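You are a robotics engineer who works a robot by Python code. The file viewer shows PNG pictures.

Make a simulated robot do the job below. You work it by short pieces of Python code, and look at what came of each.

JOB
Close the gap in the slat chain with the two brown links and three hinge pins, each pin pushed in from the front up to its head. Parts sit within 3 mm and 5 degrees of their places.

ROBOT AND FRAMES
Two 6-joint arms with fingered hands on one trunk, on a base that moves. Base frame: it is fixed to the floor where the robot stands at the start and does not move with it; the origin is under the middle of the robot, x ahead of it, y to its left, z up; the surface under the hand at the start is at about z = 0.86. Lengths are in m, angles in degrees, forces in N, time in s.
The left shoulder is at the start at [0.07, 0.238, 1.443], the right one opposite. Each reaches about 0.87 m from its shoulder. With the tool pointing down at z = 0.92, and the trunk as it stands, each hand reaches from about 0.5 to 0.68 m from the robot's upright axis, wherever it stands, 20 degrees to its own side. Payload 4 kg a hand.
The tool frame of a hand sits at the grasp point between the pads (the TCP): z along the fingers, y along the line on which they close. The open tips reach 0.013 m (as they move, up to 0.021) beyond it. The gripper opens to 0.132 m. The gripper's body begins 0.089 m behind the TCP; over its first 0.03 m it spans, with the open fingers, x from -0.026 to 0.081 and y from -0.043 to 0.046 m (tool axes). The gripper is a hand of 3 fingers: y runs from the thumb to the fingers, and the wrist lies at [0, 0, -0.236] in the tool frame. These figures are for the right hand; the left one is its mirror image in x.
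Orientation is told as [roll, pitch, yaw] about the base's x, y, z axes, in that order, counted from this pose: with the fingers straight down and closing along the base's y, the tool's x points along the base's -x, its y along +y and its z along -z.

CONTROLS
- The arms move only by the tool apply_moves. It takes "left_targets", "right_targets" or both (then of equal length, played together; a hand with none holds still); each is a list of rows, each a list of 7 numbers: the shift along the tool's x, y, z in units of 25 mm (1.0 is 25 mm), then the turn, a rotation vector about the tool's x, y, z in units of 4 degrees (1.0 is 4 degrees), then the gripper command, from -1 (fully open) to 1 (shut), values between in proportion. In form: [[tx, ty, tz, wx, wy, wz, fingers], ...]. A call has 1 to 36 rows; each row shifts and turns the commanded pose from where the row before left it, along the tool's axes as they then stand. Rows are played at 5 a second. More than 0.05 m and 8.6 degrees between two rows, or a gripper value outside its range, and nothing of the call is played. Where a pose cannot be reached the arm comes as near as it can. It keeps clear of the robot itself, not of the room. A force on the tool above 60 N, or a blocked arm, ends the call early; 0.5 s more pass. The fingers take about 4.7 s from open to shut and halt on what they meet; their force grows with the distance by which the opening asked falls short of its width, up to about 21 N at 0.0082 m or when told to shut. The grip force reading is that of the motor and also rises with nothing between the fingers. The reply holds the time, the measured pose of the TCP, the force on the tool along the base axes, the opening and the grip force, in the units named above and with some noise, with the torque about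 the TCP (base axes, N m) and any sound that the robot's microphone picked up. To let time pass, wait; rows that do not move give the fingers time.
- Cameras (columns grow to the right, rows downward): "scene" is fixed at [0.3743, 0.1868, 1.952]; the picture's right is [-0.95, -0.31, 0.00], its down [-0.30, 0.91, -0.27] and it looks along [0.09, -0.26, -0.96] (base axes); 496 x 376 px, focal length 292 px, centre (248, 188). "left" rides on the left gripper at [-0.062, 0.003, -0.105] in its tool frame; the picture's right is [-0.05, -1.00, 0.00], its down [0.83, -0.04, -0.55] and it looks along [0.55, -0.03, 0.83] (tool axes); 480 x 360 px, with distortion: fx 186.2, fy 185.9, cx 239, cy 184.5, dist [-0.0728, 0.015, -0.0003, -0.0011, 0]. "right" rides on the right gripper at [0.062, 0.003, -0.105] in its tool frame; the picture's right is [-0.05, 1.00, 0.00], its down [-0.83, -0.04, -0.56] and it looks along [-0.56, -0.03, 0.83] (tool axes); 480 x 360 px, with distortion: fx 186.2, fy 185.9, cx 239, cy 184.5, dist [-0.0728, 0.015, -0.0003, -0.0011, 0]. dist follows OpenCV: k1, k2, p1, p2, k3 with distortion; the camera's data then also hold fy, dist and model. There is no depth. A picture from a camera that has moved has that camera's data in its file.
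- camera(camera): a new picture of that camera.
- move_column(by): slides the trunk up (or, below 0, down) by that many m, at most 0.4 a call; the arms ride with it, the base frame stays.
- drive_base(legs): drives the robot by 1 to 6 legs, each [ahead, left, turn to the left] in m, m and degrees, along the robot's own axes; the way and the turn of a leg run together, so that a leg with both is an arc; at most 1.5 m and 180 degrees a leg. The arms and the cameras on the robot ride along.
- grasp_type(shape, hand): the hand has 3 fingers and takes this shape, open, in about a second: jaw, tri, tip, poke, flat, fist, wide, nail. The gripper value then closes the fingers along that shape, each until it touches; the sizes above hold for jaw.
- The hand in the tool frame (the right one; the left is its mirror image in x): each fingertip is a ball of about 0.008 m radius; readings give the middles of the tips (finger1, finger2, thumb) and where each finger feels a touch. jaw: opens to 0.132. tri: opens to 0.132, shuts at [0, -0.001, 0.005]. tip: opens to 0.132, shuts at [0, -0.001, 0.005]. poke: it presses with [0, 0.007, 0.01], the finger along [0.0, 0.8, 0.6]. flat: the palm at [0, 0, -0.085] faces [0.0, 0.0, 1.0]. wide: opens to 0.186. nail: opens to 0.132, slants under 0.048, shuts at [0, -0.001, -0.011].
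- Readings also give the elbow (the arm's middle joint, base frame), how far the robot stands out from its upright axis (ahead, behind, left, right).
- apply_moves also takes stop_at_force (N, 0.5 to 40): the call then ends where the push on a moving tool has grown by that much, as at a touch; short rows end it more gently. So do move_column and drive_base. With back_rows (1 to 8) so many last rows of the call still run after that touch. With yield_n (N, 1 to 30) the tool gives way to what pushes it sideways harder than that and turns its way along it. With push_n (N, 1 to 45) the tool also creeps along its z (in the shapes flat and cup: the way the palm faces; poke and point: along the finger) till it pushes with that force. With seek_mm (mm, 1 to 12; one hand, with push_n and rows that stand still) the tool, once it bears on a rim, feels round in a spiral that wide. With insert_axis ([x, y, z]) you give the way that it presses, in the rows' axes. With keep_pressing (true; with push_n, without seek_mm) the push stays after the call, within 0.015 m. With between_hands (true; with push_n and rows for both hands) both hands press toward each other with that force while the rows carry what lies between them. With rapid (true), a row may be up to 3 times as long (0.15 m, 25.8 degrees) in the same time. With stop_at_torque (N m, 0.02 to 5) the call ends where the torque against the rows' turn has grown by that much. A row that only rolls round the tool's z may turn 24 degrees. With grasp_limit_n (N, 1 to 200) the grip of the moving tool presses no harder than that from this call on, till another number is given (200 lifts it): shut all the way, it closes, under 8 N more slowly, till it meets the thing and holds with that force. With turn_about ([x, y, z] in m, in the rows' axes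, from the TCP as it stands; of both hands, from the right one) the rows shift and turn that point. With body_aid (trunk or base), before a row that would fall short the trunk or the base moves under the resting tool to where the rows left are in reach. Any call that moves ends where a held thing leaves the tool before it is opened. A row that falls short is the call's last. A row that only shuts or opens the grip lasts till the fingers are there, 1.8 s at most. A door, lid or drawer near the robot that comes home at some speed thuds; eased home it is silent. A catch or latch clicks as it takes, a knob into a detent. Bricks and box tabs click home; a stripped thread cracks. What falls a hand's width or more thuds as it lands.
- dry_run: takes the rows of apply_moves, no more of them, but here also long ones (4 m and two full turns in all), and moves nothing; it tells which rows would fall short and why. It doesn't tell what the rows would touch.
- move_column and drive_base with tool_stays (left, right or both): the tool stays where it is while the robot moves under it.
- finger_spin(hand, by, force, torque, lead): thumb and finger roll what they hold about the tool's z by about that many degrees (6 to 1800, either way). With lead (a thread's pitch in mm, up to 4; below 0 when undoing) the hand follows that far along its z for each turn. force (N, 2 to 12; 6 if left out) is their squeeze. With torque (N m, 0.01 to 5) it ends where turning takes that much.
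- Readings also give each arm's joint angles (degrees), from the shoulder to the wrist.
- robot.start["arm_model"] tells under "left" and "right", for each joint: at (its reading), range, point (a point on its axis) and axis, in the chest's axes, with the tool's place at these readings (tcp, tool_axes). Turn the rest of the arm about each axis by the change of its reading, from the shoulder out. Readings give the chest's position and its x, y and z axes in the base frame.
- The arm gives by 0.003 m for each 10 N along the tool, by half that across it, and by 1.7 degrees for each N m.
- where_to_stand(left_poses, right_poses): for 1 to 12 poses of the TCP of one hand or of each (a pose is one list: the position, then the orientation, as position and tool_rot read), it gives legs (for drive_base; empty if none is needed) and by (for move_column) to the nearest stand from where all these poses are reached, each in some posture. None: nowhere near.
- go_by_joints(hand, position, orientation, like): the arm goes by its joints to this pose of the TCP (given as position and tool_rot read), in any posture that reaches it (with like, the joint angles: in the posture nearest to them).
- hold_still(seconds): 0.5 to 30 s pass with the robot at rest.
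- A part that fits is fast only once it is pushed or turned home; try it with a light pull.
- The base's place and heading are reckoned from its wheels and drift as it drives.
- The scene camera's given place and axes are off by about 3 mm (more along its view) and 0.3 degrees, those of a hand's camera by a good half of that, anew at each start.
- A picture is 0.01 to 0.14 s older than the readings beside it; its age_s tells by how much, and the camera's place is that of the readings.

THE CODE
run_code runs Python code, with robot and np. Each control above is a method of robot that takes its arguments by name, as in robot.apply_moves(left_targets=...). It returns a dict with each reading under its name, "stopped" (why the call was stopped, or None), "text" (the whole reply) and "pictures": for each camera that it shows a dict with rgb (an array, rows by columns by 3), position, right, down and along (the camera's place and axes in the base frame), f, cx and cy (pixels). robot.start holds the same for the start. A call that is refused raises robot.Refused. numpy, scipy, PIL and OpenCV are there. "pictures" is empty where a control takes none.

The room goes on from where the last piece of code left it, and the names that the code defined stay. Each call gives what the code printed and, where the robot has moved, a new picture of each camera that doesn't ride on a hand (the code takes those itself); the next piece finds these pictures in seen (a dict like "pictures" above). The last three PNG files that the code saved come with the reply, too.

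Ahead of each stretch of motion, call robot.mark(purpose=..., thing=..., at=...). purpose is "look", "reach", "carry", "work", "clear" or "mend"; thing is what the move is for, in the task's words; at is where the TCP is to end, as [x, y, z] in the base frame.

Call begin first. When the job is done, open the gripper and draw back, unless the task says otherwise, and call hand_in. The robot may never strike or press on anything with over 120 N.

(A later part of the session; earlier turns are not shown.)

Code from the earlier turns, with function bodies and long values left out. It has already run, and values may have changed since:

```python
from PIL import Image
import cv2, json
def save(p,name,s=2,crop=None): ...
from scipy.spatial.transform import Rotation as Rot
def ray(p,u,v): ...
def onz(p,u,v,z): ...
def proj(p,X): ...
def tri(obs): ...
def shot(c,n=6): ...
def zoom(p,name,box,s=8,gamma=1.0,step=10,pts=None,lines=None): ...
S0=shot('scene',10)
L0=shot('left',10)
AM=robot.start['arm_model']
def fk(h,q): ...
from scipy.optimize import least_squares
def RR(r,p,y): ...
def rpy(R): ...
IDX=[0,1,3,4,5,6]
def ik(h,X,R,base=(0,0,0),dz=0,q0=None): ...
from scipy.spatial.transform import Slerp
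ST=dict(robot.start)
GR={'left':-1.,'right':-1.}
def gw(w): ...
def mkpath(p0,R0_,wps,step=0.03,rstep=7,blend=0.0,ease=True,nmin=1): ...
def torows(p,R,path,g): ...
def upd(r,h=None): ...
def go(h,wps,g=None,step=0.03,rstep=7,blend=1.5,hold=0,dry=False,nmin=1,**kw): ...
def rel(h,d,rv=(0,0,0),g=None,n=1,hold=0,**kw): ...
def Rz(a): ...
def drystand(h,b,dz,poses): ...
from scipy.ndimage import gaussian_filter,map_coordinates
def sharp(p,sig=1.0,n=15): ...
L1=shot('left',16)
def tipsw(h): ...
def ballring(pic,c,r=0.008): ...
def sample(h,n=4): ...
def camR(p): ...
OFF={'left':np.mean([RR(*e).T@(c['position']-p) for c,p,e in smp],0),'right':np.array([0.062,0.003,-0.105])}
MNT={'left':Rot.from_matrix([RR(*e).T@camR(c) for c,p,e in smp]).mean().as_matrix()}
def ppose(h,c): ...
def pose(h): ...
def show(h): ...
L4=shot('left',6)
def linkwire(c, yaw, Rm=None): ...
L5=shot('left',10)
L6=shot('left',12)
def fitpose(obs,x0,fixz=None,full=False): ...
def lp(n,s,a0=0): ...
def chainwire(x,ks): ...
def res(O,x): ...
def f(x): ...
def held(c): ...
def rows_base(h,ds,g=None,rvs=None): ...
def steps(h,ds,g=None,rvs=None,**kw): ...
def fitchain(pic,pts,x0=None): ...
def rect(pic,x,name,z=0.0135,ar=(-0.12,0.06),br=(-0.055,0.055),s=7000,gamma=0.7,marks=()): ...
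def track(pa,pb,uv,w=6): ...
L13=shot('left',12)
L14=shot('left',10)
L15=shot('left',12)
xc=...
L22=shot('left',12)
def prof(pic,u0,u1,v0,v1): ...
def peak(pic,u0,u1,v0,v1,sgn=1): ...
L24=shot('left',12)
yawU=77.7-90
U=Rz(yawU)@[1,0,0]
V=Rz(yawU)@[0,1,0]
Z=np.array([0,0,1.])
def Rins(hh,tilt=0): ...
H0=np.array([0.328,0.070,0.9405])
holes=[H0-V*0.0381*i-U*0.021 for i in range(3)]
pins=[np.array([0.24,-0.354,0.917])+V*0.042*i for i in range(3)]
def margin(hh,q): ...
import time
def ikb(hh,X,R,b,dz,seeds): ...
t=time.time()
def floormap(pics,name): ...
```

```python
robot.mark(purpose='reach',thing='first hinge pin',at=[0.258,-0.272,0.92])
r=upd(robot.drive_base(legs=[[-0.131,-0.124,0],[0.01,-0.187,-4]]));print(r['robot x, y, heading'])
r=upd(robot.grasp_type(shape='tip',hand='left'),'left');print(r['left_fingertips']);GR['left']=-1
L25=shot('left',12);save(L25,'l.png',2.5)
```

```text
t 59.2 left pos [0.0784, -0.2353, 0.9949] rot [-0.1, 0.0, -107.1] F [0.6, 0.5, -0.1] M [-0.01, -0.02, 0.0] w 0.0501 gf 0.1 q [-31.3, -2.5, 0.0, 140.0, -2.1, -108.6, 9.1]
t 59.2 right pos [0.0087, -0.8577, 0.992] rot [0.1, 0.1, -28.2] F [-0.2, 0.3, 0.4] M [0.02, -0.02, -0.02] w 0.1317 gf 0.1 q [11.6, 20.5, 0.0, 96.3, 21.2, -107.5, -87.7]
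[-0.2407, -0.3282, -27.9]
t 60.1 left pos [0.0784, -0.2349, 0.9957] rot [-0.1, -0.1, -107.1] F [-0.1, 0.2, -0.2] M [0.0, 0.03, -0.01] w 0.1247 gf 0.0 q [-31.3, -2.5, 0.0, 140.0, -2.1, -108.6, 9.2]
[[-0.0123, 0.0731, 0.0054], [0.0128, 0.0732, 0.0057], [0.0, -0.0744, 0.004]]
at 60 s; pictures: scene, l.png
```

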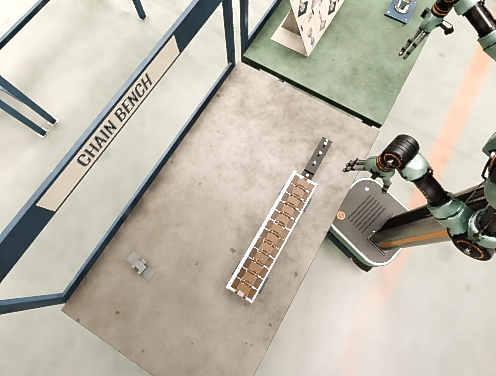

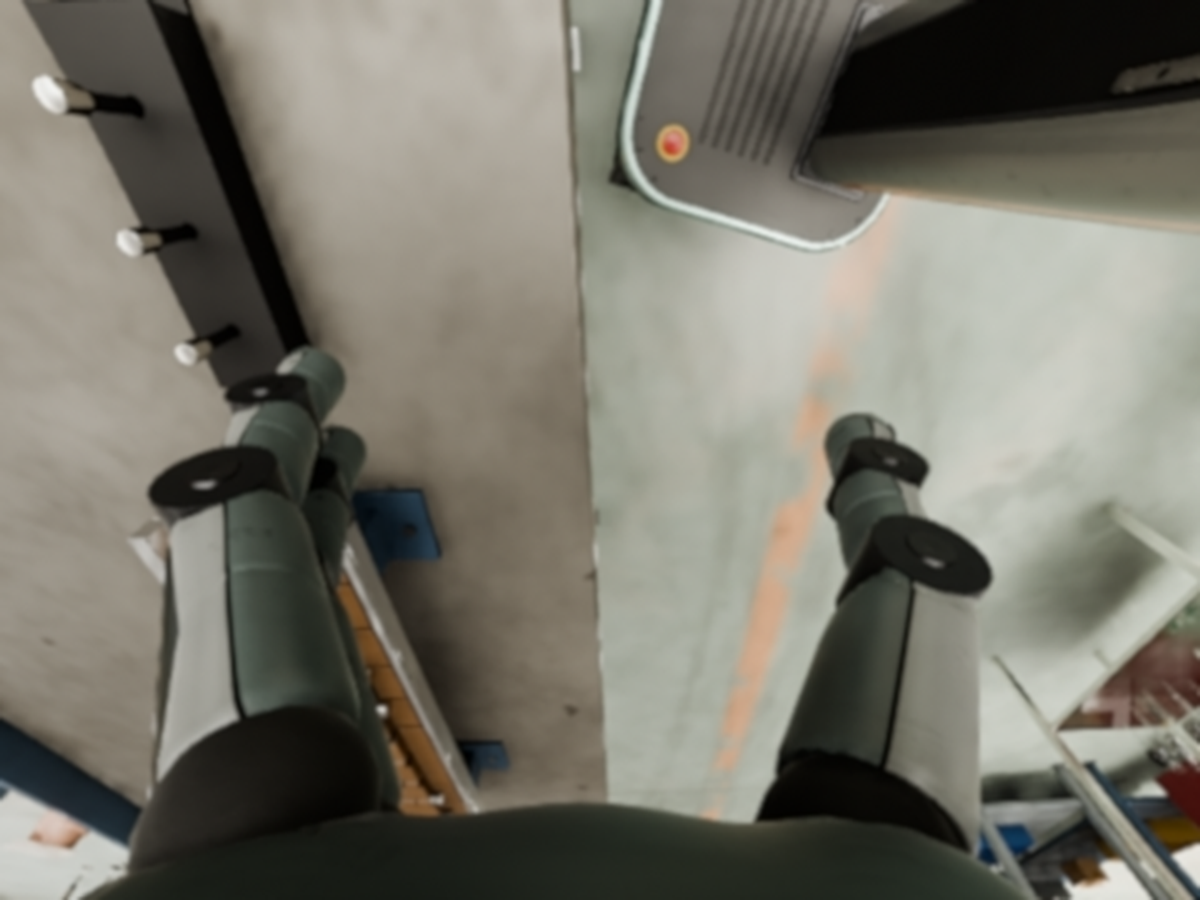

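```python
for a,b in [((18,36.5),(325,142.8)),((50.5,96.7),(320,152)),((73.5,141),(314,162))]: print(tri([(L25,*a),(S0,*b)]))
for a in [(55,43),(76.5,92.5),(94,132.5)]: print(onz(L25,*a,0.885),onz(L25,*a,0.88))
zoom(sharp(L25),'a.png',(0,15,130,165),8,0.7,5)
go('left',[([0.255,-0.272,0.975],RR(0,0,-12.3))],gw(0.024),dry=True)
```

```text
(array([ 0.2402, -0.3627,  0.9097]), [array([-1.4, -1.1]), array([-0. ,  0.2])])
(array([ 0.249 , -0.3175,  0.9115]), [array([-2. , -1.2]), array([-0. ,  0.4])])
(array([ 0.2602, -0.2722,  0.9093]), [array([-1. , -0.5]), array([0. , 0.3])])
[ 0.2319 -0.3577  0.885 ] [ 0.2358 -0.3592  0.88  ]
[ 0.2416 -0.3146  0.885 ] [ 0.2458 -0.3151  0.88  ]
[ 0.2511 -0.2707  0.885 ] [ 0.2554 -0.2702  0.88  ]
16 every row is in reach
left fingertips at the last pose, as now bent (base frame): [[0.282, -0.203, 0.971], [0.258, -0.199, 0.97], [0.238, -0.346, 0.973]]
at 60 s; pictures: scene, a.png
```

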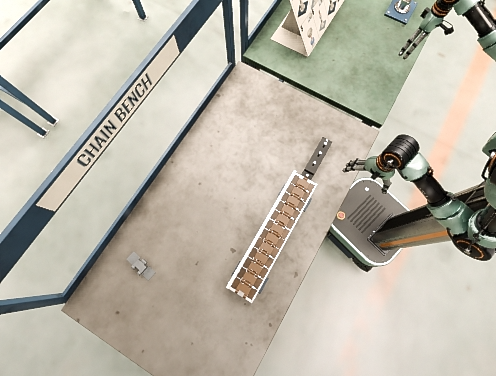

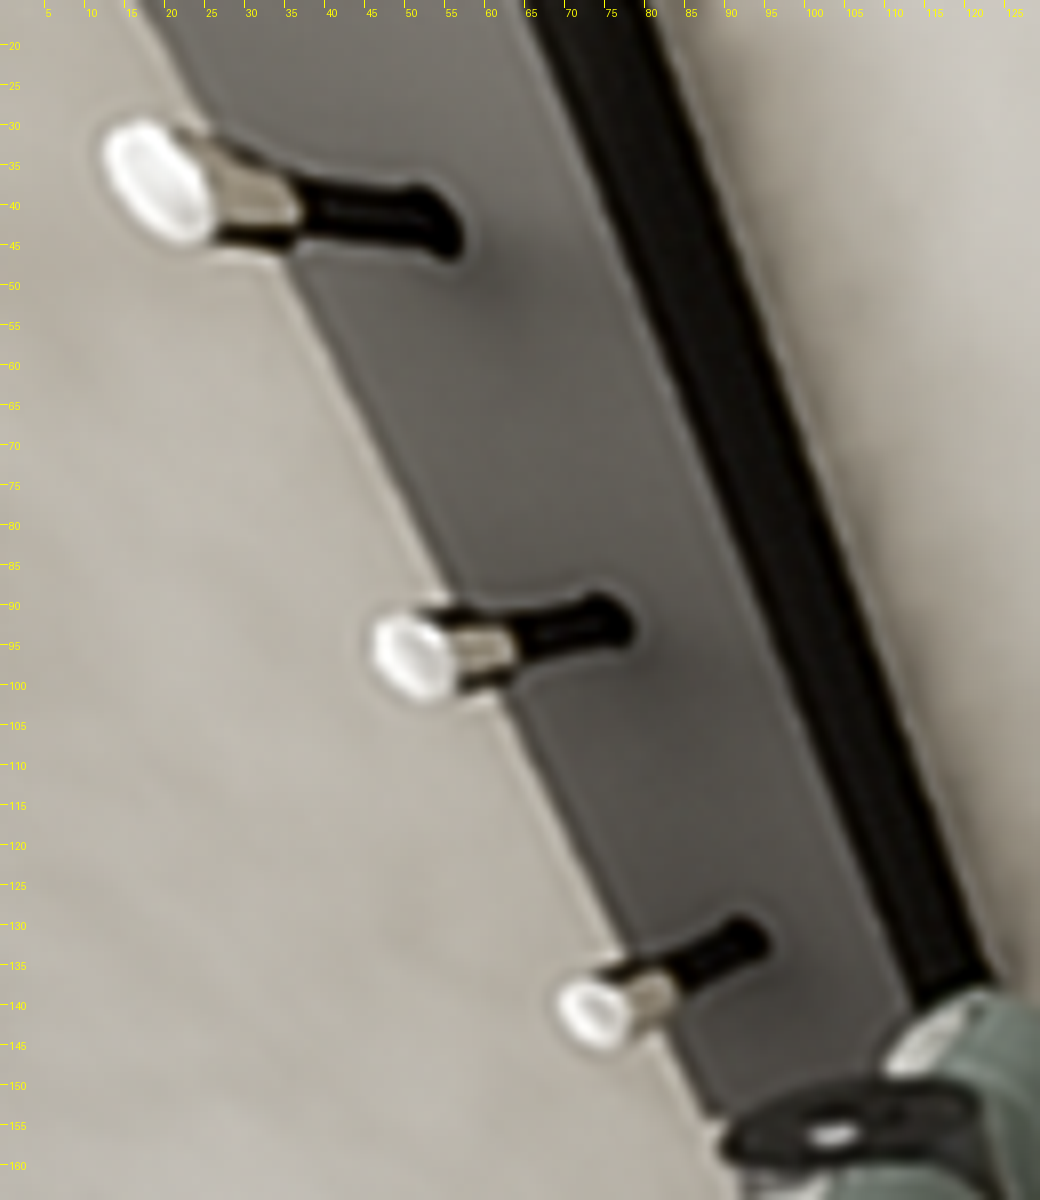

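```python
r=go('left',[([0.22,-0.265,0.985],RR(0,0,-28)),([0.255,-0.272,0.958],RR(0,0,-12.3))],gw(0.024),rstep=6.5);show('left');print(r['left_fingertips'])
L26=shot('left',12);save(L26,'l.png',2.5);T=tipsw('left')
zoom(sharp(L26),'a.png',(190,100,380,215),7,0.7,5,lines=[ballring(L26,c) for c in T])
```

```text
t 64.0 left pos [0.2533, -0.2725, 0.9598] rot [-0.1, 0.0, -12.3] F [0.0, -0.1, 0.1] M [0.0, 0.03, 0.0] w 0.0231 gf 0.0 q [-0.2, 9.8, 0.0, 107.6, 10.3, -107.1, 108.9]
  stopped: None {"left joints allow a turn about the tool's z of": [280.0, -60.0]}
   campose left [ 0.2546 -0.2728  0.9609] [  0.11   0.08 -12.26]
[[-0.0111, 0.0187, 0.0047], [0.0114, 0.0205, 0.005], [-0.0005, -0.0205, 0.0039]]
at 64 s; pictures: scene, l.png, a.png
```

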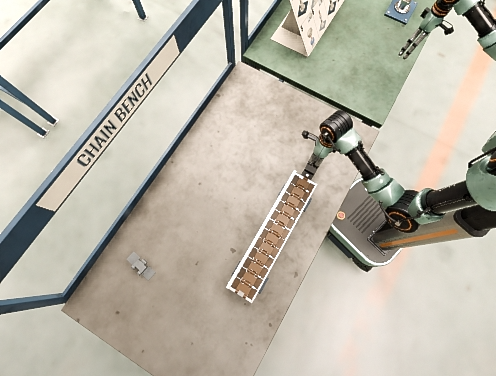

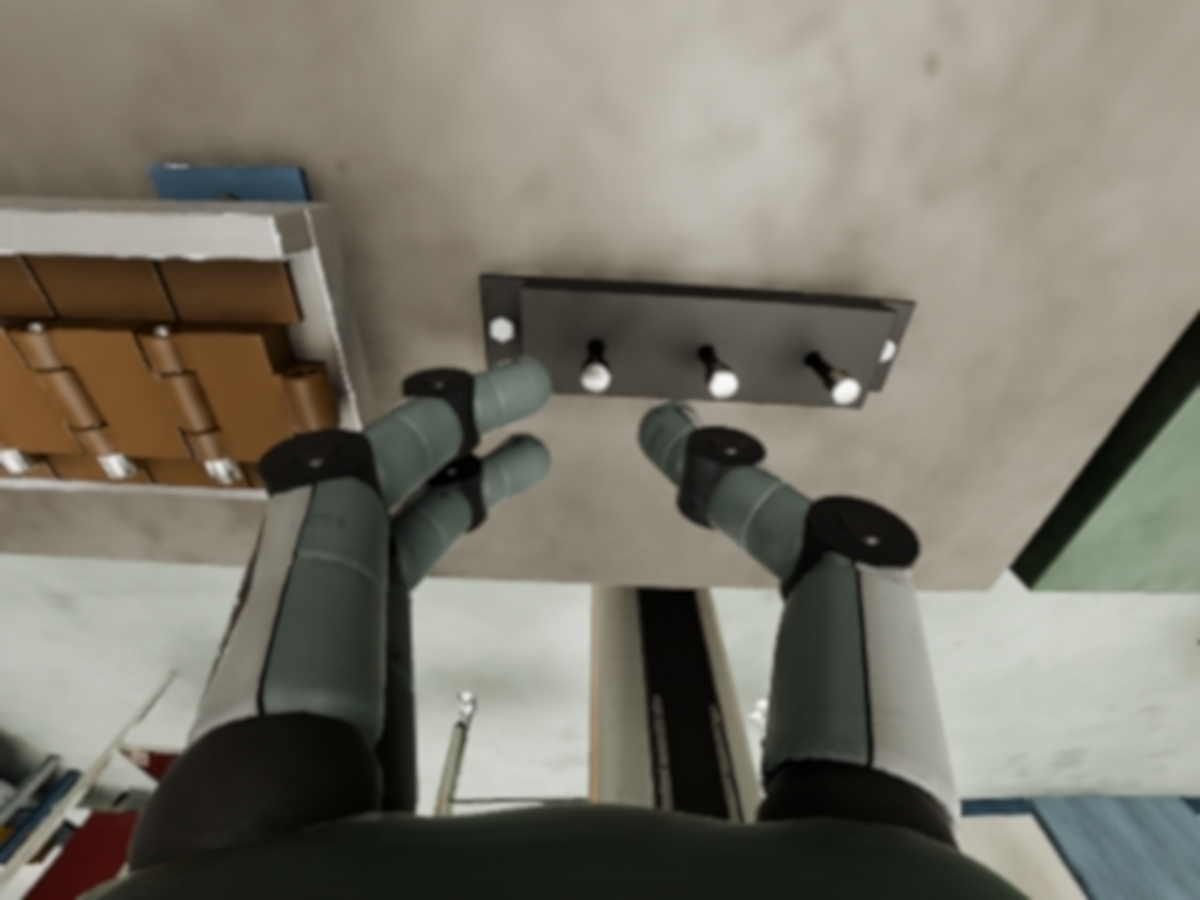

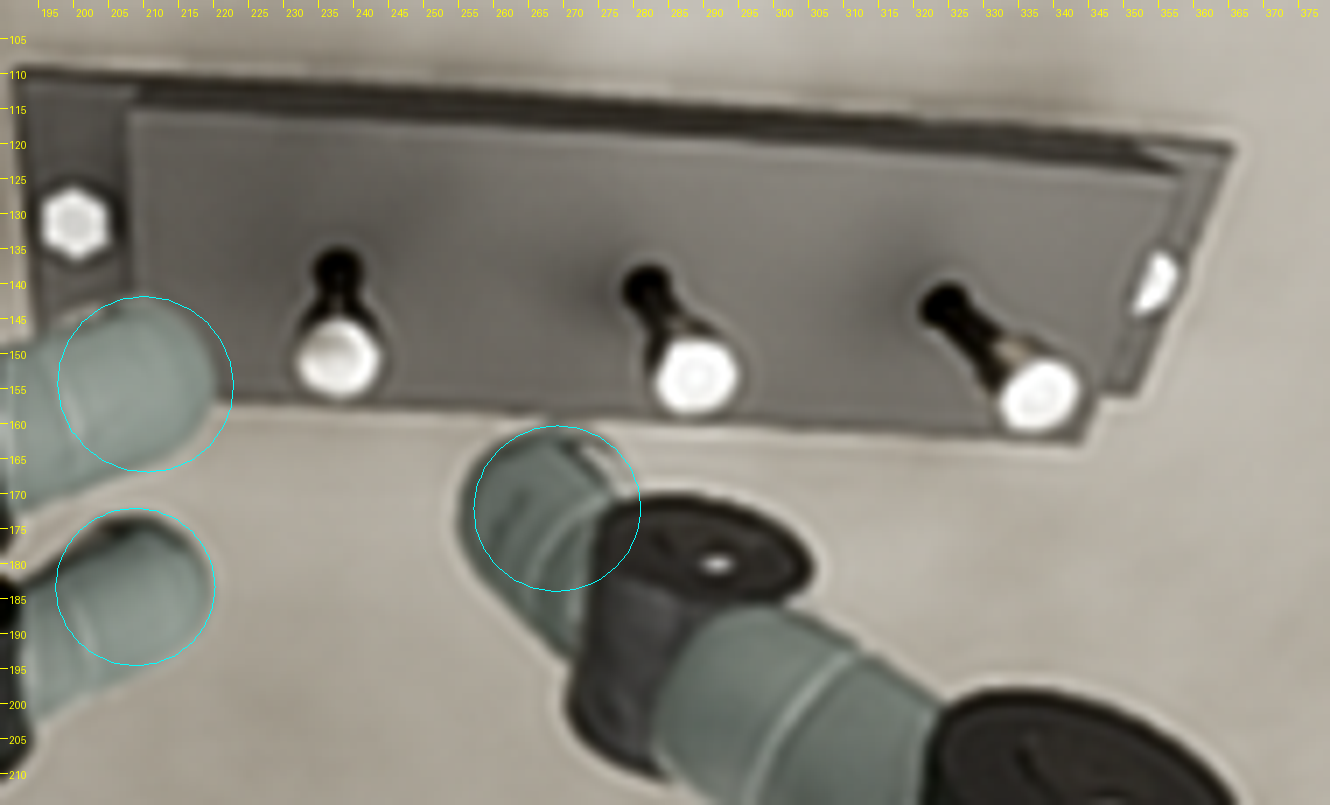

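```python
def truecam(p):
    q=dict(p);R=ppose('left',p)[1];q['position']=np.array(p['position'])+R@[-0.0004,-0.0018,0];return q
tops=[((19.5,37),(338,156)),((51.2,96.4),(289,153.2)),((73.8,141),(237.8,150.7))]
feet=[((53,42),(324.7,143.2)),((75,92.3),(282,140.7)),((92.3,132.2),(237.8,138.2))]
for a,b in tops+feet: print(tri([(truecam(L25),*a),(truecam(L26),*b)]))
nT=np.array([0.49,0.872,0]);mT=np.array([-0.872,0.49,0]);cT=np.array([0.006,-0.0003,0.0046])
def frames(th,az):
    t=np.radians(th);d=Z*np.cos(t)+mT*np.sin(t);m=mT*np.cos(t)-Z*np.sin(t);G=np.array([nT,m,d]).T
    w=Rz(az)@[1,0,0]
    o=lambda M:Rot.from_matrix(M).as_matrix()
    return o(np.array([np.cross(w,-Z),w,-Z]).T@G.T),o(np.array([V,Z,U]).T@G.T),d
for th,az in [(20,17),(20,-12),(20,30),(20,45),(15,17)]:
    Rp,Ri,d=frames(th,az);b=ST['robot x, y, heading']
    print(th,az,rpy(Rp))
    for X in [[0.256,-0.271,0.91],[0.256,-0.271,0.945],[0.237,-0.359,0.91],[0.237,-0.359,0.945]]:
        print('  ',ik('left',np.array(X)-Rp@cT,Rp,b,0.005,ST['left_joint angles']))
for X in [holes[0]-U*0.08,holes[0]-U*0.01,holes[2]-U*0.08,holes[2]-U*0.01]: print(ik('left',X-frames(20,17)[1]@cT,frames(20,17)[1],b,0.005,[-40,35,0,60,45,60,90]),ik('left',X-frames(20,17)[1]@cT,frames(20,17)[1],b,0.005,[-40,35,0,80,-100,-60,170]))
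```

```text
(array([ 0.2328, -0.3605,  0.9149]), [array([-1.9, -1.6]), array([-1.3,  0. ])])
(array([ 0.2421, -0.3165,  0.9149]), [array([-0.9, -1. ]), array([-1.1,  0.1])])
(array([ 0.2515, -0.2726,  0.915 ]), [array([-0.4, -0.6]), array([-0.8,  0.2])])
(array([ 0.2327, -0.3603,  0.8838]), [array([-1.3, -1.4]), array([-1.2,  0.1])])
(array([ 0.2422, -0.3162,  0.8842]), [array([-0.8, -0.9]), array([-1. ,  0.2])])
(array([ 0.2518, -0.2722,  0.8842]), [array([-0.4, -0.7]), array([-0.8,  0.2])])
20 17 [-10.1097  17.3477 -13.879 ]
   (array([  11.,   15.,    0.,   81.,   29., -107.,  106.]), 0.0, array([ 0.052, -0.118,  1.149]))
   (array([  11.,   16.,    0.,   87.,   31., -113.,  109.]), 0.0, array([ 0.055, -0.112,  1.151]))
   (array([  15.,    2.,    0.,   78.,   17., -107.,  108.]), 0.0, array([ 0.04 , -0.191,  1.146]))
   (array([  16.,    2.,    0.,   84.,   17., -113.,  110.]), 0.0, array([ 0.041, -0.19 ,  1.146]))
20 -12 [-10.1097  17.3477 -42.879 ]
   (array([  15.,    9.,    0.,   77.,   14., -112.,   76.]), 0.0, array([ 0.055, -0.157,  1.149]))
   (array([  13.,   11.,    0.,   85.,   17., -115.,   78.]), 12.0, array([ 0.051, -0.144,  1.147]))
   (array([  20.,   -3.,    0.,   72.,    3., -111.,   79.]), 0.0, array([ 0.046, -0.226,  1.155]))
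   (array([  19.,   -3.,    0.,   79.,    3., -115.,   79.]), 8.5, array([ 0.041, -0.225,  1.153]))
20 30 [-10.1097  17.3477  -0.879 ]
   (array([   9.,   17.,    0.,   84.,   34., -104.,  119.]), 0.0, array([ 0.045, -0.099,  1.149]))
   (array([   9.,   19.,    0.,   90.,   37., -109.,  123.]), 0.0, array([ 0.049, -0.091,  1.152]))
   (array([  13.,    4.,    0.,   81.,   21., -105.,  121.]), 0.0, array([ 0.031, -0.174,  1.141]))
   (array([  13.,    5.,    0.,   87.,   22., -110.,  123.]), 0.0, array([ 0.033, -0.173,  1.142]))
20 45 [-10.1097  17.3477  14.121 ]
   (array([  5.,  20.,   0.,  87.,  39., -98., 135.]), 0.0, array([ 0.033, -0.077,  1.149]))
   (array([   5.,   22.,    0.,   93.,   42., -103.,  138.]), 0.0, array([ 0.038, -0.067,  1.153]))
   (array([   9.,    6.,    0.,   86.,   25., -101.,  136.]), 0.0, array([ 0.018, -0.156,  1.136]))
   (array([   9.,    7.,    0.,   92.,   27., -106.,  139.]), 0.0, array([ 0.021, -0.153,  1.137]))
15 17 [ -7.4781  13.0403 -13.1887]
   (array([   9.,   14.,    0.,   86.,   24., -106.,  107.]), 0.0, array([ 0.036, -0.116,  1.143]))
   (array([   9.,   15.,    0.,   92.,   27., -111.,  109.]), 0.0, array([ 0.04 , -0.111,  1.145]))
   (array([  13.,    0.,    0.,   83.,   11., -106.,  108.]), 0.0, array([ 0.022, -0.194,  1.141]))
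   (array([  13.,    0.,    0.,   88.,   12., -112.,  109.]), 0.0, array([ 0.024, -0.195,  1.141]))
(array([-63.,  49.,   0.,  84.,  65.,  46.,  58.]), 0.0, array([-0.107,  0.146,  1.322])) (array([-61.,  48.,   0., 105., -61., -45., 172.]), 81.3, array([-0.108,  0.144,  1.318]))
(array([-54.,  51.,   0.,  82.,  67.,  38.,  57.]), 0.0, array([-0.078,  0.14 ,  1.304])) (array([-52.,  52.,   0.,  99., -56., -38., 172.]), 68.6, array([-0.073,  0.139,  1.301]))
(array([-62.,  42.,   0.,  95.,  69.,  41.,  42.]), 0.0, array([-0.14 ,  0.133,  1.307])) (array([-61.,  41.,   0., 110., -68., -40., 172.]), 56.4, array([-0.143,  0.13 ,  1.303]))
(array([-53.,  45.,   0.,  93.,  76.,  34.,  38.]), 0.0, array([-0.106,  0.128,  1.285])) (array([-52.,  45.,   0., 105., -63., -35., 172.]), 44.6, array([-0.105,  0.126,  1.281]))
at 64 s; pictures: none, as the robot has not moved
```

```python
Rp,Ri,dT=frames(20,25)
PT=[np.array([0.2515,-0.2722,0.915]),np.array([0.2421,-0.3162,0.915]),np.array([0.2327,-0.3602,0.915])]
r=go('left',[(PT[0]+Z*0.008-Rp@cT,Rp)],gw(0.014),step=0.012,rstep=5,hold=1);show('left');print(PT[0]+Z*0.008-Rp@cT,rpy(Rp),r['left_fingertips'])
L27=shot('left',12);T=tipsw('left')
zoom(sharp(L27),'a.png',(190,120,380,230),7,0.7,5)
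```

```text
t 66.0 left pos [0.2585, -0.27, 0.9233] rot [-10.3, 17.2, -6.1] F [0.1, 1.3, 0.4] M [-0.01, -0.03, 0.01] w 0.0142 gf 0.0 q [8.2, 17.5, 0.0, 86.3, 33.7, -106.4, 115.5]
  stopped: None {"left joints allow a turn about the tool's z of": [280.0, -50.0]}
   campose left [ 0.2573 -0.2713  0.9241] [-10.17  17.25  -6.  ]
[ 0.2586 -0.2718  0.9255] [-10.1097  17.3477  -5.879 ] [[-0.012, 0.0156, 0.0052], [0.0132, 0.0156, 0.0054], [0.0002, -0.0159, 0.004]]
at 66 s; pictures: scene, a.png
```

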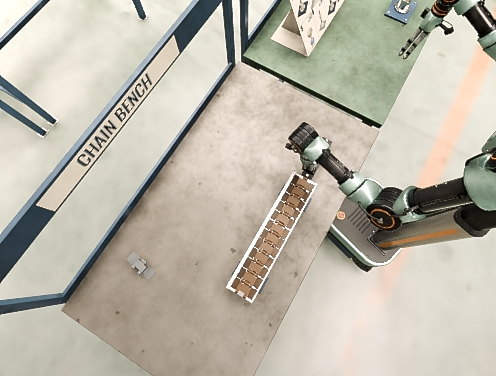

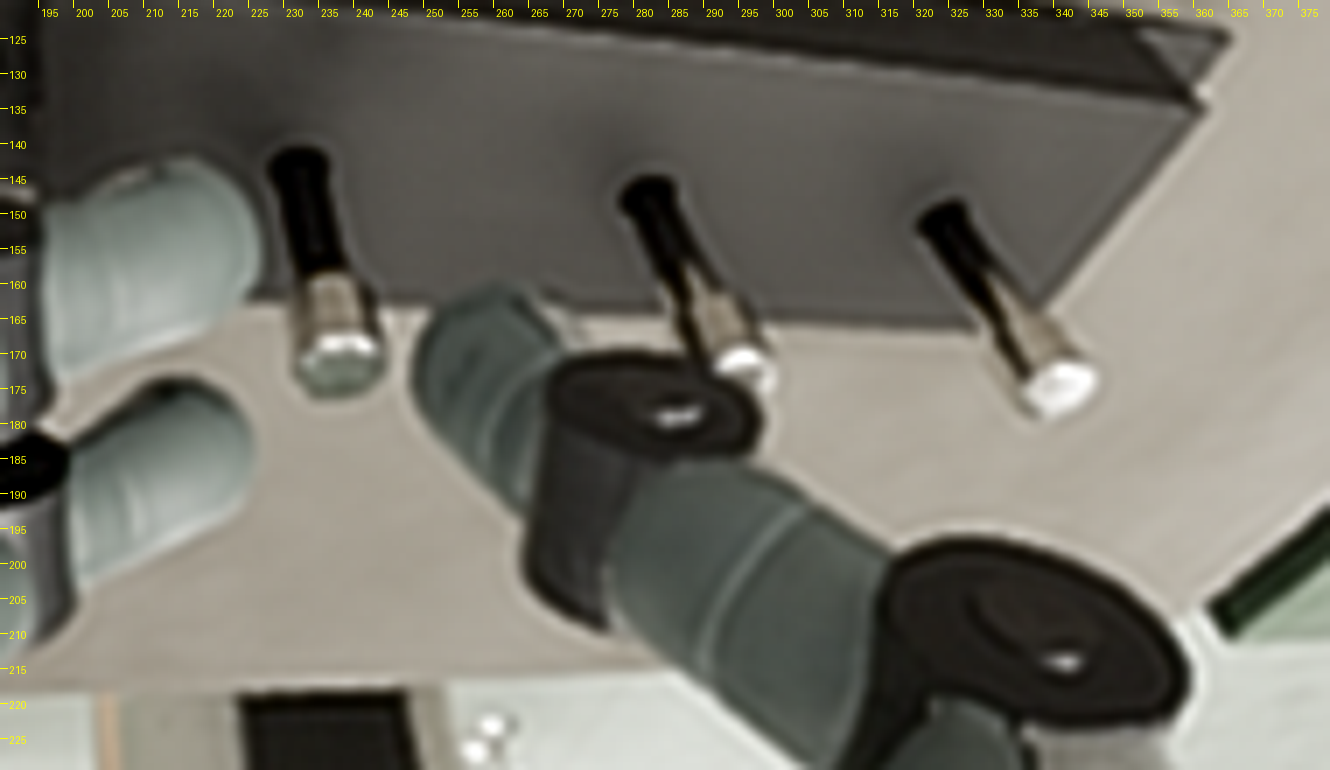

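```python
def toolcam(off):
    q=dict(L0);q['position']=OFF['left']+off;q['right'],q['down'],q['along']=MNT['left'].T;return q
def edgepts(pic,c,r,angs,cam):
    c2=proj(cam,c)[0];d=c-cam['position'];D=np.linalg.norm(d);d/=D
    ex=cam['right']-d*(d@cam['right']);ex/=np.linalg.norm(ex);ey=np.cross(d,ex);out=[]
    for a in np.radians(angs):
        rr=np.arange(r-0.0025,r+0.0025,0.00005);q=proj(cam,c+np.outer(rr,np.cos(a)*ex+np.sin(a)*ey))
        v=np.stack([map_coordinates(pic['rgb'][:,:,i],[q[:,1],q[:,0]],order=3) for i in range(3)],1)
        g=np.linalg.norm(np.gradient(v,axis=0),axis=1);i=np.argmax(g)
        if 3<i<len(rr)-4 and g[i]>1.0: out.append(q[i])
    return out
cam=toolcam(np.array([-0.0005,-0.0018,0]));E=[]
for pic,w in [(L0,0.1318),(L25,0.1305),(L1,0.0751),(L15,0.057),(L14,0.0504),(L26,0.0231),(L27,0.0142)]:
    y=w/2+0.0083;wide=w>0.12
    for j,c in enumerate([[-0.012,y-0.0004,0.005],[0.012,y-0.0004,0.005],[0,-y-0.0005,0.0041]]):
        angs=(np.arange(-60,41,10) if wide else np.arange(-70,41,10)) if j<2 else np.arange(160,241,10)
        E+=[(j,np.array(c),q,w) for q in edgepts(pic,np.array(c),0.008,angs,cam)]
def f(x):
    cm=toolcam(x[:3]);o=[]
    for j,c,q,w in E:
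        p0,d=ray(cm,*q);o.append((np.linalg.norm(np.cross(c-p0,d))-x[3+(j==2)])*1000)
    return np.array(o)
s=least_squares(f,[0,-0.0018,0,0.008,0.008],loss='soft_l1',f_scale=0.2,x_scale=1e-3,diff_step=None);print(s.x*1000,len(E),s.fun.std())
for w in sorted(set(e[3] for e in E)): print(w,[np.mean([v for v,e in zip(s.fun,E) if e[3]==w and e[0]==j] or [np.nan]).round(2) for j in range(3)])
```

```text
[-0.542  -1.0892  0.4437  7.8893  8.6387] 209 0.32217134726402524
0.0142 [np.float64(0.01), np.float64(0.18), np.float64(-0.22)]
0.0231 [np.float64(0.05), np.float64(0.05), np.float64(-0.3)]
0.0504 [np.float64(0.14), np.float64(0.3), np.float64(0.19)]
0.057 [np.float64(0.15), np.float64(0.13), np.float64(0.05)]
0.0751 [np.float64(-0.05), np.float64(0.02), np.float64(0.41)]
0.1305 [np.float64(-0.34), np.float64(0.03), np.float64(0.05)]
0.1318 [np.float64(-0.19), np.float64(-0.19), np.float64(-0.11)]
at 66 s; pictures: none, as the robot has not moved
```

```python
COFF=np.array([-0.00055,-0.00115,0.0002])
def truecam(p,d=0):
    q=dict(p);R=ppose('left',p)[1];q['position']=np.array(p['position'])+R@COFF+d;return q
TC=toolcam(COFF)
def pinpt(x,i,top): return np.array([x[0],x[1],x[2] if top else x[3]])-Rz(x[4])@[x[5]*i,0,0]
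PO={0:[(2-i,1,t[0]) for i,t in enumerate(tops)]+[(2-i,0,t[0]) for i,t in enumerate(feet)],1:[(2-i,1,t[1]) for i,t in enumerate(tops)]+[(2-i,0,t[1]) for i,t in enumerate(feet)],
2:[(0,1,(238.2,171.8)),(2,1,(340.8,174.4)),(0,0,(232.3,143.4)),(1,0,(282,147.5)),(2,0,(324,151))]}
PP=[L25,L26,L27]
def f(x):
    o=[]
    for j,pic in enumerate(PP):
        c=truecam(pic,x[6+3*j:9+3*j]);o+=[(proj(c,pinpt(x,i,t))[0]-uv)/(1.0 if j==0 else 0.35) for i,t,uv in PO[j]]
    return np.r_[np.concatenate(o),x[6:]/0.0008]
s=least_squares(f,np.r_[0.2515,-0.2722,0.915,0.884,77.7,0.045,np.zeros(9)],x_scale=[1e-3]*4+[1]+[1e-3]*10);xP=s.x[:6];print(xP,s.x[6:]*1000,s.fun.round(1))
p,R=ppose('left',L27);p=p+s.x[12:15]
e=pinpt(xP,0,1)-(p+R@cT);print('top - pinch centre',e*1000,'in n,m',(e@Rz(25))*1000)
```

```text
[ 0.2519 -0.2726  0.9157  0.8846 77.9021  0.0448] [ 0.2526 -0.73    0.5203 -0.4687  0.0864 -0.2663  0.216   0.6437 -0.254 ] [-0.5  0.  -0.1  0.1  0.3  0.3 -0.5 -0.3  0.  -0.3  0.4 -0.3 -0.4  0.1 -0.1  0.2 -0.1  0.  -0.1 -0.1  0.3 -0.3  0.5  0.2 -0.5 -0.6 -1.6  1.6 -0.
  0.6  0.6 -0.7  1.4 -1.   0.3 -0.9  0.7 -0.6  0.1 -0.3  0.3  0.8 -0.3]
top - pinch centre [ 1.4409 -1.6191 -5.6613] in n,m [ 0.6217 -2.0764 -5.6613]
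at 66 s; pictures: none, as the robot has not moved
```

```python
r=steps('left',[[0.001,-0.0012,-0.003],[0.0006,-0.0003,-0.004],[0,0,-0.003],[0,0,0]]);show('left')
L28=shot('left',12)
def ring(c,ax,r,n=21):
    a=np.cross(ax,[0.3,0.8,0.52]);a/=np.linalg.norm(a);b=np.cross(ax,a);return [c+r*(np.cos(t)*a+np.sin(t)*b) for t in np.linspace(0,2*np.pi,n)]
def pinwire(top,d): return [ring(top,d,0.0045),ring(top+0.01*d,d,0.0045),ring(top+0.052*d,d,0.0015),[top,top+0.052*d]]
def astool(pic): q=dict(TC);q['rgb']=pic['rgb'];return q
zoom(astool(sharp(L28)),'a.png',(190,120,380,230),7,0.7,5,lines=pinwire(cT-dT*0.0045,dT))
zoom(sharp(L28),'b.png',(200,130,280,205),14,0.7,5)
```

```text
t 66.9 left pos [0.2605, -0.2737, 0.914] rot [-10.1, 17.3, -6.0] F [-0.2, 0.3, -0.6] M [0.01, 0.0, 0.03] w 0.0142 gf 0.0 q [8.8, 16.7, 0.0, 83.9, 32.6, -104.9, 114.4]
  stopped: None {"left joints allow a turn about the tool's z of": [280.0, -50.0]}
   campose left [ 0.26   -0.2735  0.9133] [-10.15  17.31  -6.02]
at 67 s; pictures: scene, a.png, b.png
```

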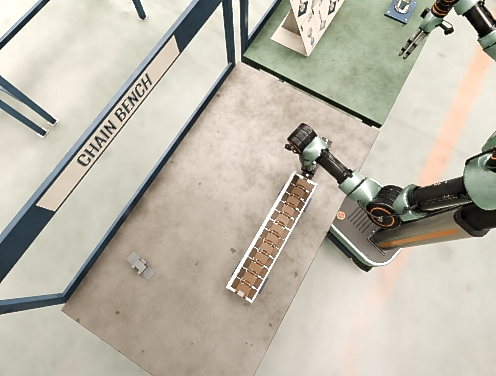

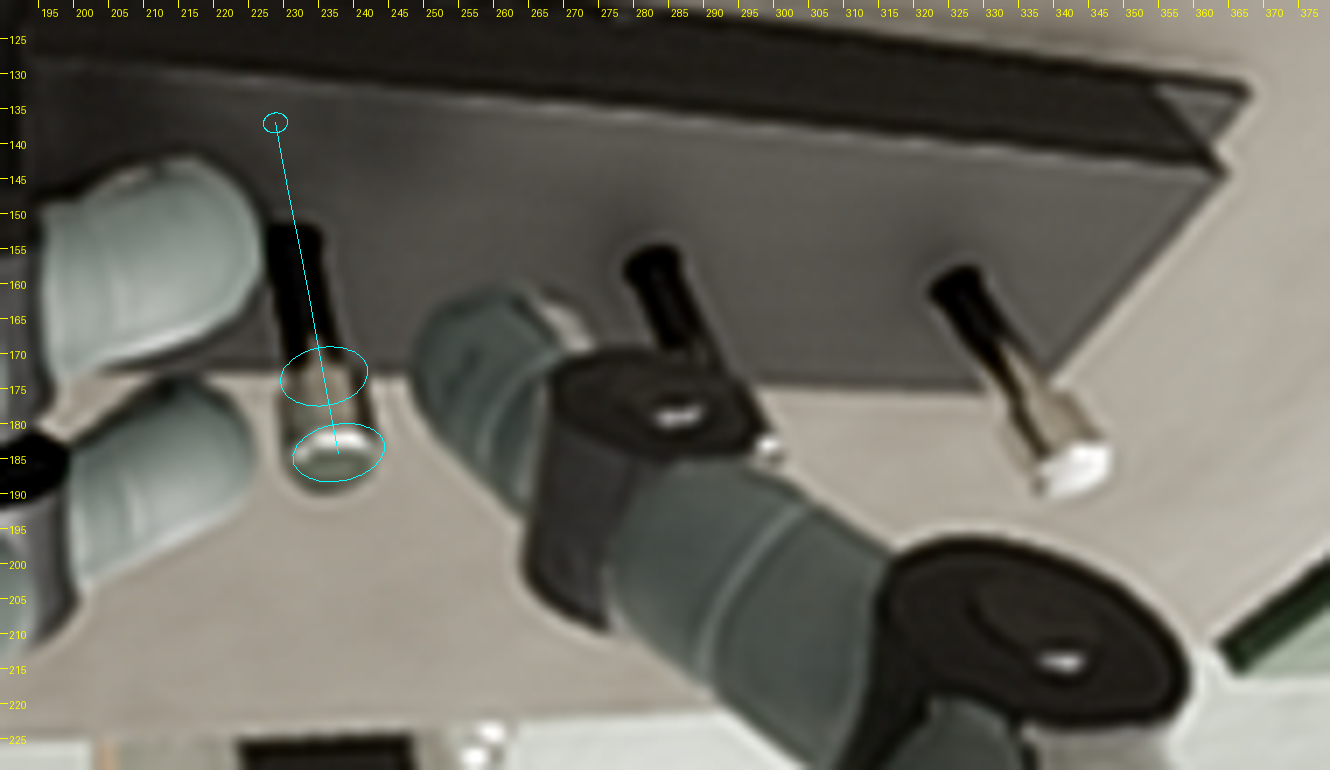

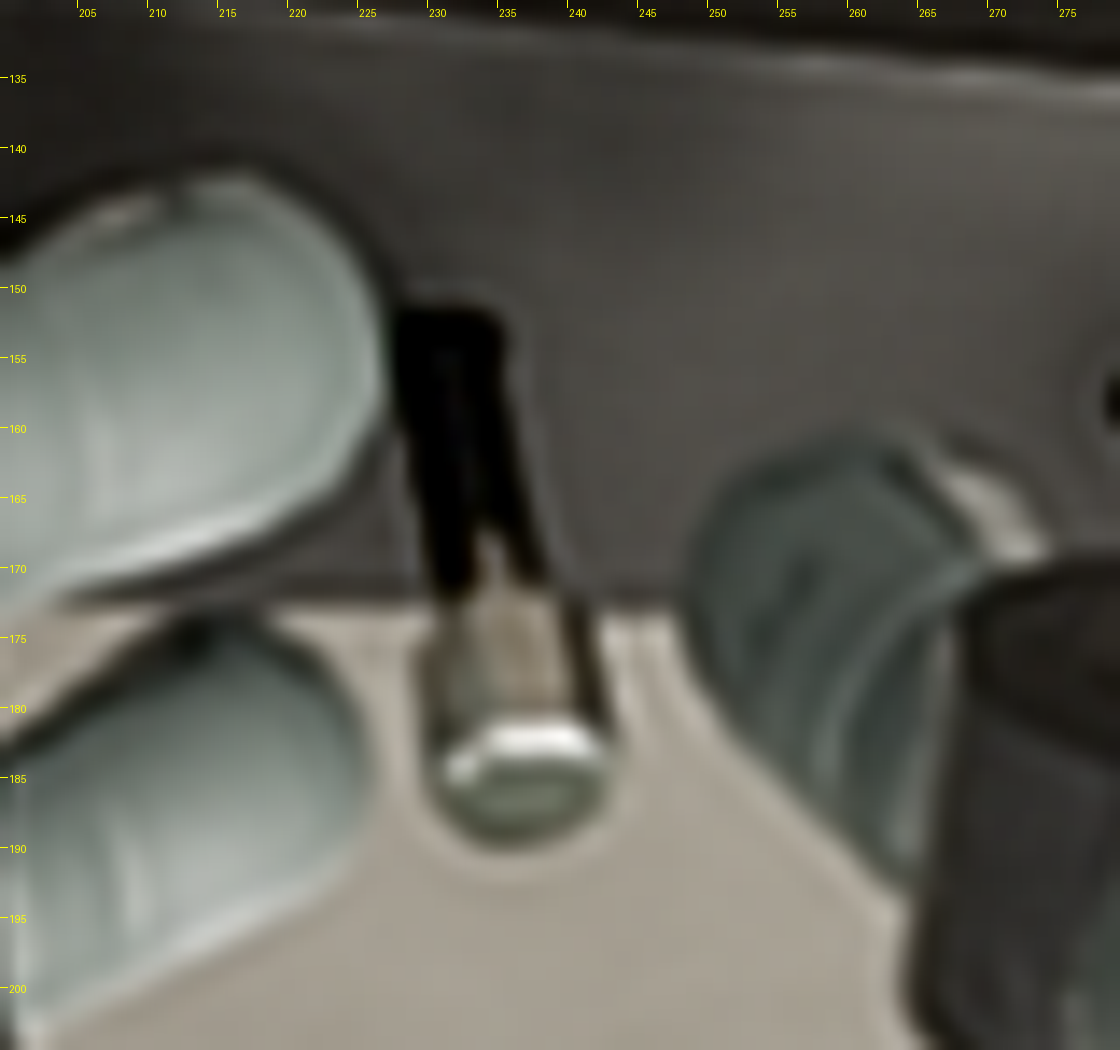

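```python
r=steps('left',[[0,0,0]]*4,g=1.0,grasp_limit_n=7);show('left');print(r['left_fingertips'])
L29=shot('left',12)
zoom(astool(sharp(L29)),'b.png',(200,130,280,205),14,0.7,5,lines=pinwire(cT-dT*0.0045,dT))
```

```text
t 68.7 left pos [0.2607, -0.2739, 0.9142] rot [-10.1, 17.3, -6.0] F [-0.5, 0.1, 1.4] M [-0.01, 0.02, 0.0] w 0.0 gf 6.5 q [8.8, 16.7, 0.0, 83.8, 32.6, -105.0, 114.3]
  stopped: None {'left_mean force': [-0.08, 0.06, 0.23], 'left_touch': [None, [0.0091, 0.0059, 0.0065], [0.0038, -0.0026, 0.0046]], 'right_mean force': [-0.09, -0.1, -0.13], "left joints allow a turn about the tool's z of": [280.0, -50.0]}
   campose left [ 0.2602 -0.2736  0.9135] [-10.15  17.3   -6.03]
[[-0.0122, 0.004, 0.0032], [0.0122, 0.0099, 0.0066], [-0.0008, -0.0086, 0.0046]]
at 69 s; pictures: scene, b.png
```

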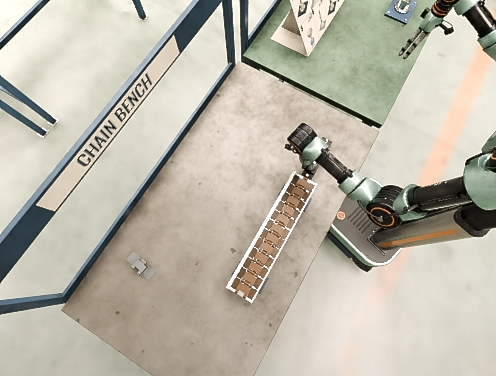

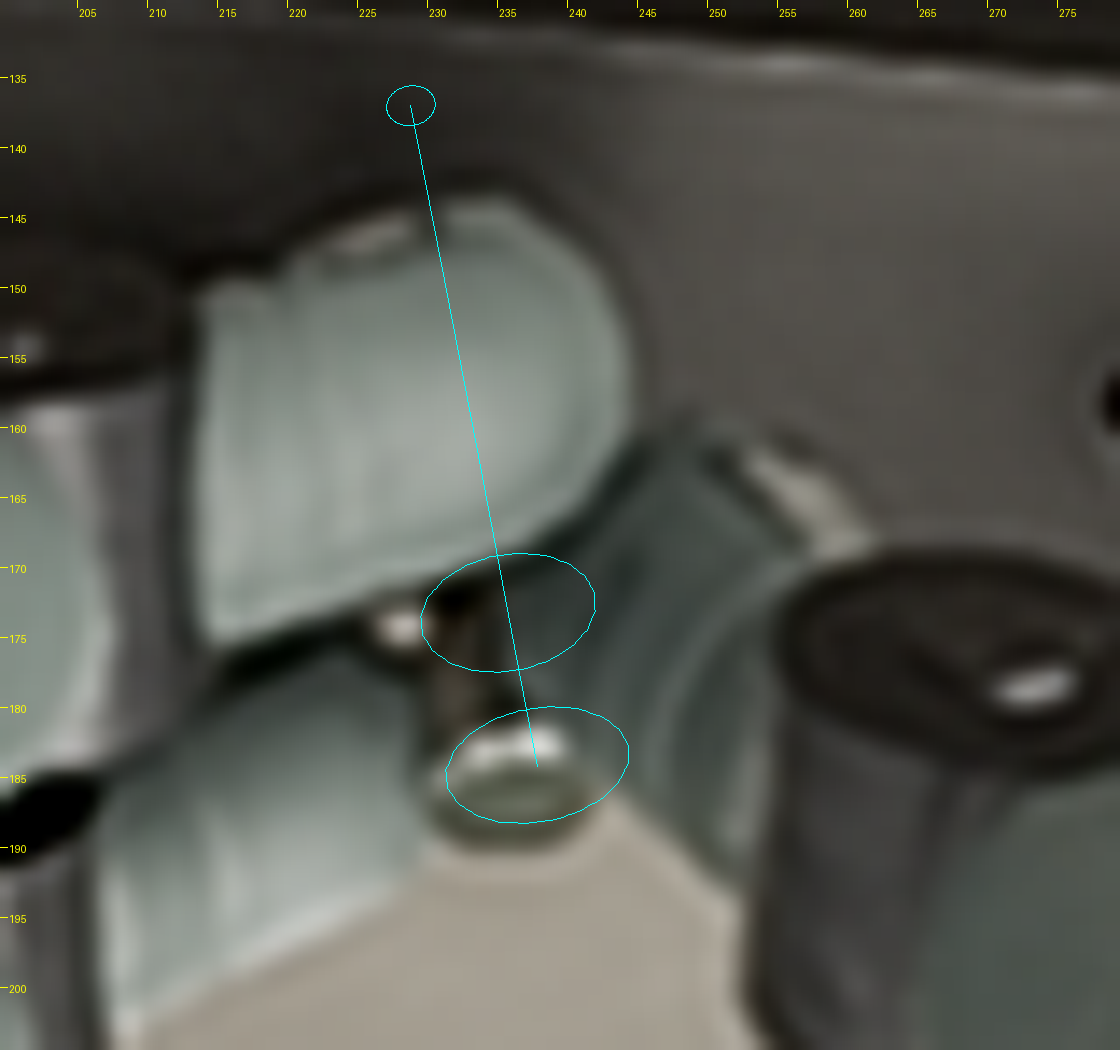

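```python
robot.mark(purpose='carry',thing='first hinge pin',at=[0.255,0.086,0.945])
r=upd(robot.move_column(by=0.036),'left');show('left');print(r['left_fingertips'],r['trunk travel left (down, up)'])
L30=shot('left',12)
zoom(astool(sharp(L30)),'b.png',(195,105,285,205),12,0.7,5,lines=pinwire(cT-dT*0.0045,dT)[:3])
```

```text
t 69.8 left pos [0.261, -0.2739, 0.9483] rot [-10.1, 17.3, -6.0] F [0.3, -0.5, -0.5] M [0.0, -0.02, -0.03] w 0.0 gf 7.0 q [8.8, 16.7, 0.0, 83.8, 32.6, -104.9, 114.3]
  stopped: None {'left_touch': [None, [0.0088, 0.0054, 0.0062], [0.004, -0.0032, 0.0053]]}
   campose left [ 0.2614 -0.2736  0.9496] [-10.28  17.31  -6.09]
[[-0.0122, 0.004, 0.0032], [0.0122, 0.0099, 0.0066], [-0.0008, -0.0086, 0.0046]] [-0.93, 0.01]
at 70 s; pictures: scene, b.png
```

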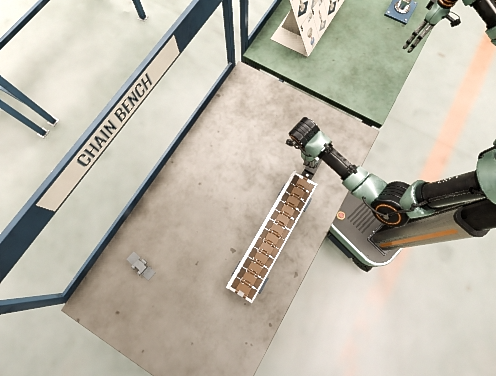

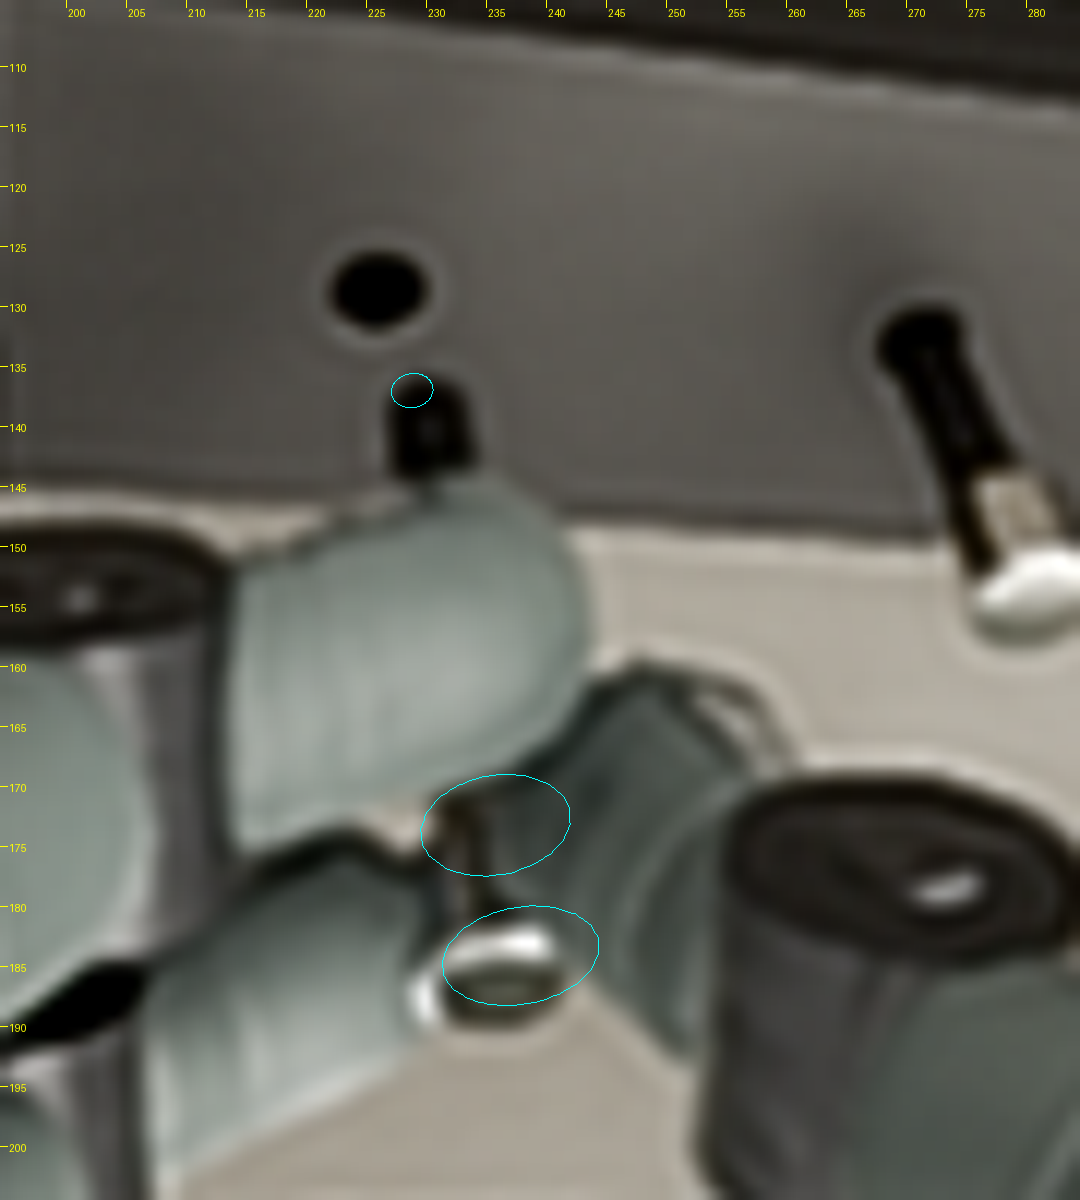

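```python
p,R=pose('left')
sl=Slerp([0,1],Rot.from_matrix([R,Ri]))
tgt=holes[0]-U*0.078+Z*0.004-Ri@cT
wps=[(p-U*0.085+V*0.03+Z*0.012,sl(0.25).as_matrix()),(p-U*0.115+V*0.18+Z*0.015,sl(0.65).as_matrix()),(tgt,Ri)]
print(tgt,[(w[0]-H0)@np.array([U,V,Z]).T for w in wps])
go('left',wps,step=0.026,rstep=6,dry=True)
q=ST['left_joint angles']
for X,Q in mkpath(p,R,wps,0.026,6,1.5):
    q,e,el=ik('left',X,Q,ST['robot x, y, heading'],0.041,q);print(q,e,el)
```

```text
[0.2283 0.089  0.9511] [array([-0.0768, -0.3199,  0.0211]), array([-0.1068, -0.1699,  0.0241]), array([-0.1015, -0.0027,  0.0106])]
19 left hand would fall short: row 13, 14, 15, 16, 17, 18, 19 (row 13: joint 6 at its end (1 is at the shoulder); short by 0.009 m and 2.0 degrees; another posture of the arm reaches the last pose; with body_aid the robot looks for a place from which the rows are in reach)
left fingertips at the last pose, as now bent (base frame): [[0.234, 0.085, 0.961], [0.234, 0.103, 0.944], [0.227, 0.081, 0.946]]
[   7.   16.    0.   87.   31. -105.  114.] 0.0 [ 0.035 -0.1    1.181]
[   2.   17.    0.   95.   30. -103.  115.] 0.0 [ 0.01  -0.084  1.177]
[  -6.   18.    0.  104.   27. -100.  115.] 0.0 [-0.022 -0.063  1.175]
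[-13.  18.   0. 112.  23. -96. 114.] 0.0 [-0.054 -0.041  1.179]
[-20.  20.   0. 118.  21. -90. 114.] 0.0 [-0.081 -0.017  1.189]
[-27.  23.   0. 122.  18. -83. 115.] 0.0 [-0.101  0.012  1.205]
[-33.  28.   0. 124.  16. -74. 117.] 0.0 [-0.111  0.046  1.229]
[-40.  34.   0. 125.  13. -65. 122.] 0.0 [-0.114  0.079  1.259]
[-47.  39.   0. 126.   7. -55. 128.] 0.0 [-0.114  0.106  1.29 ]
[-53.  44.   0. 125.  -3. -47. 137.] 0.0 [-0.11   0.126  1.318]
[-58.  47.   0. 122. -16. -40. 149.] 0.0 [-0.107  0.139  1.341]
[-62.  49.   0. 119. -31. -35. 162.] 0.0 [-0.105  0.146  1.356]
[-63.  49.   0. 115. -44. -33. 172.] 4.3 [-0.109  0.147  1.359]
[-62.  47.   0. 112. -49. -34. 172.] 18.3 [-0.117  0.142  1.351]
[-61.  46.   0. 109. -53. -35. 172.] 32.9 [-0.119  0.139  1.346]
[-60.  45.   0. 106. -56. -36. 172.] 47.6 [-0.119  0.137  1.342]
[-59.  45.   0. 103. -59. -37. 172.] 62.5 [-0.117  0.136  1.339]
[-58.  45.   0. 101. -61. -38. 172.] 73.8 [-0.115  0.135  1.337]
[-58.  46.   0.  99. -61. -38. 172.] 79.0 [-0.113  0.135  1.336]
at 70 s; pictures: scene
```

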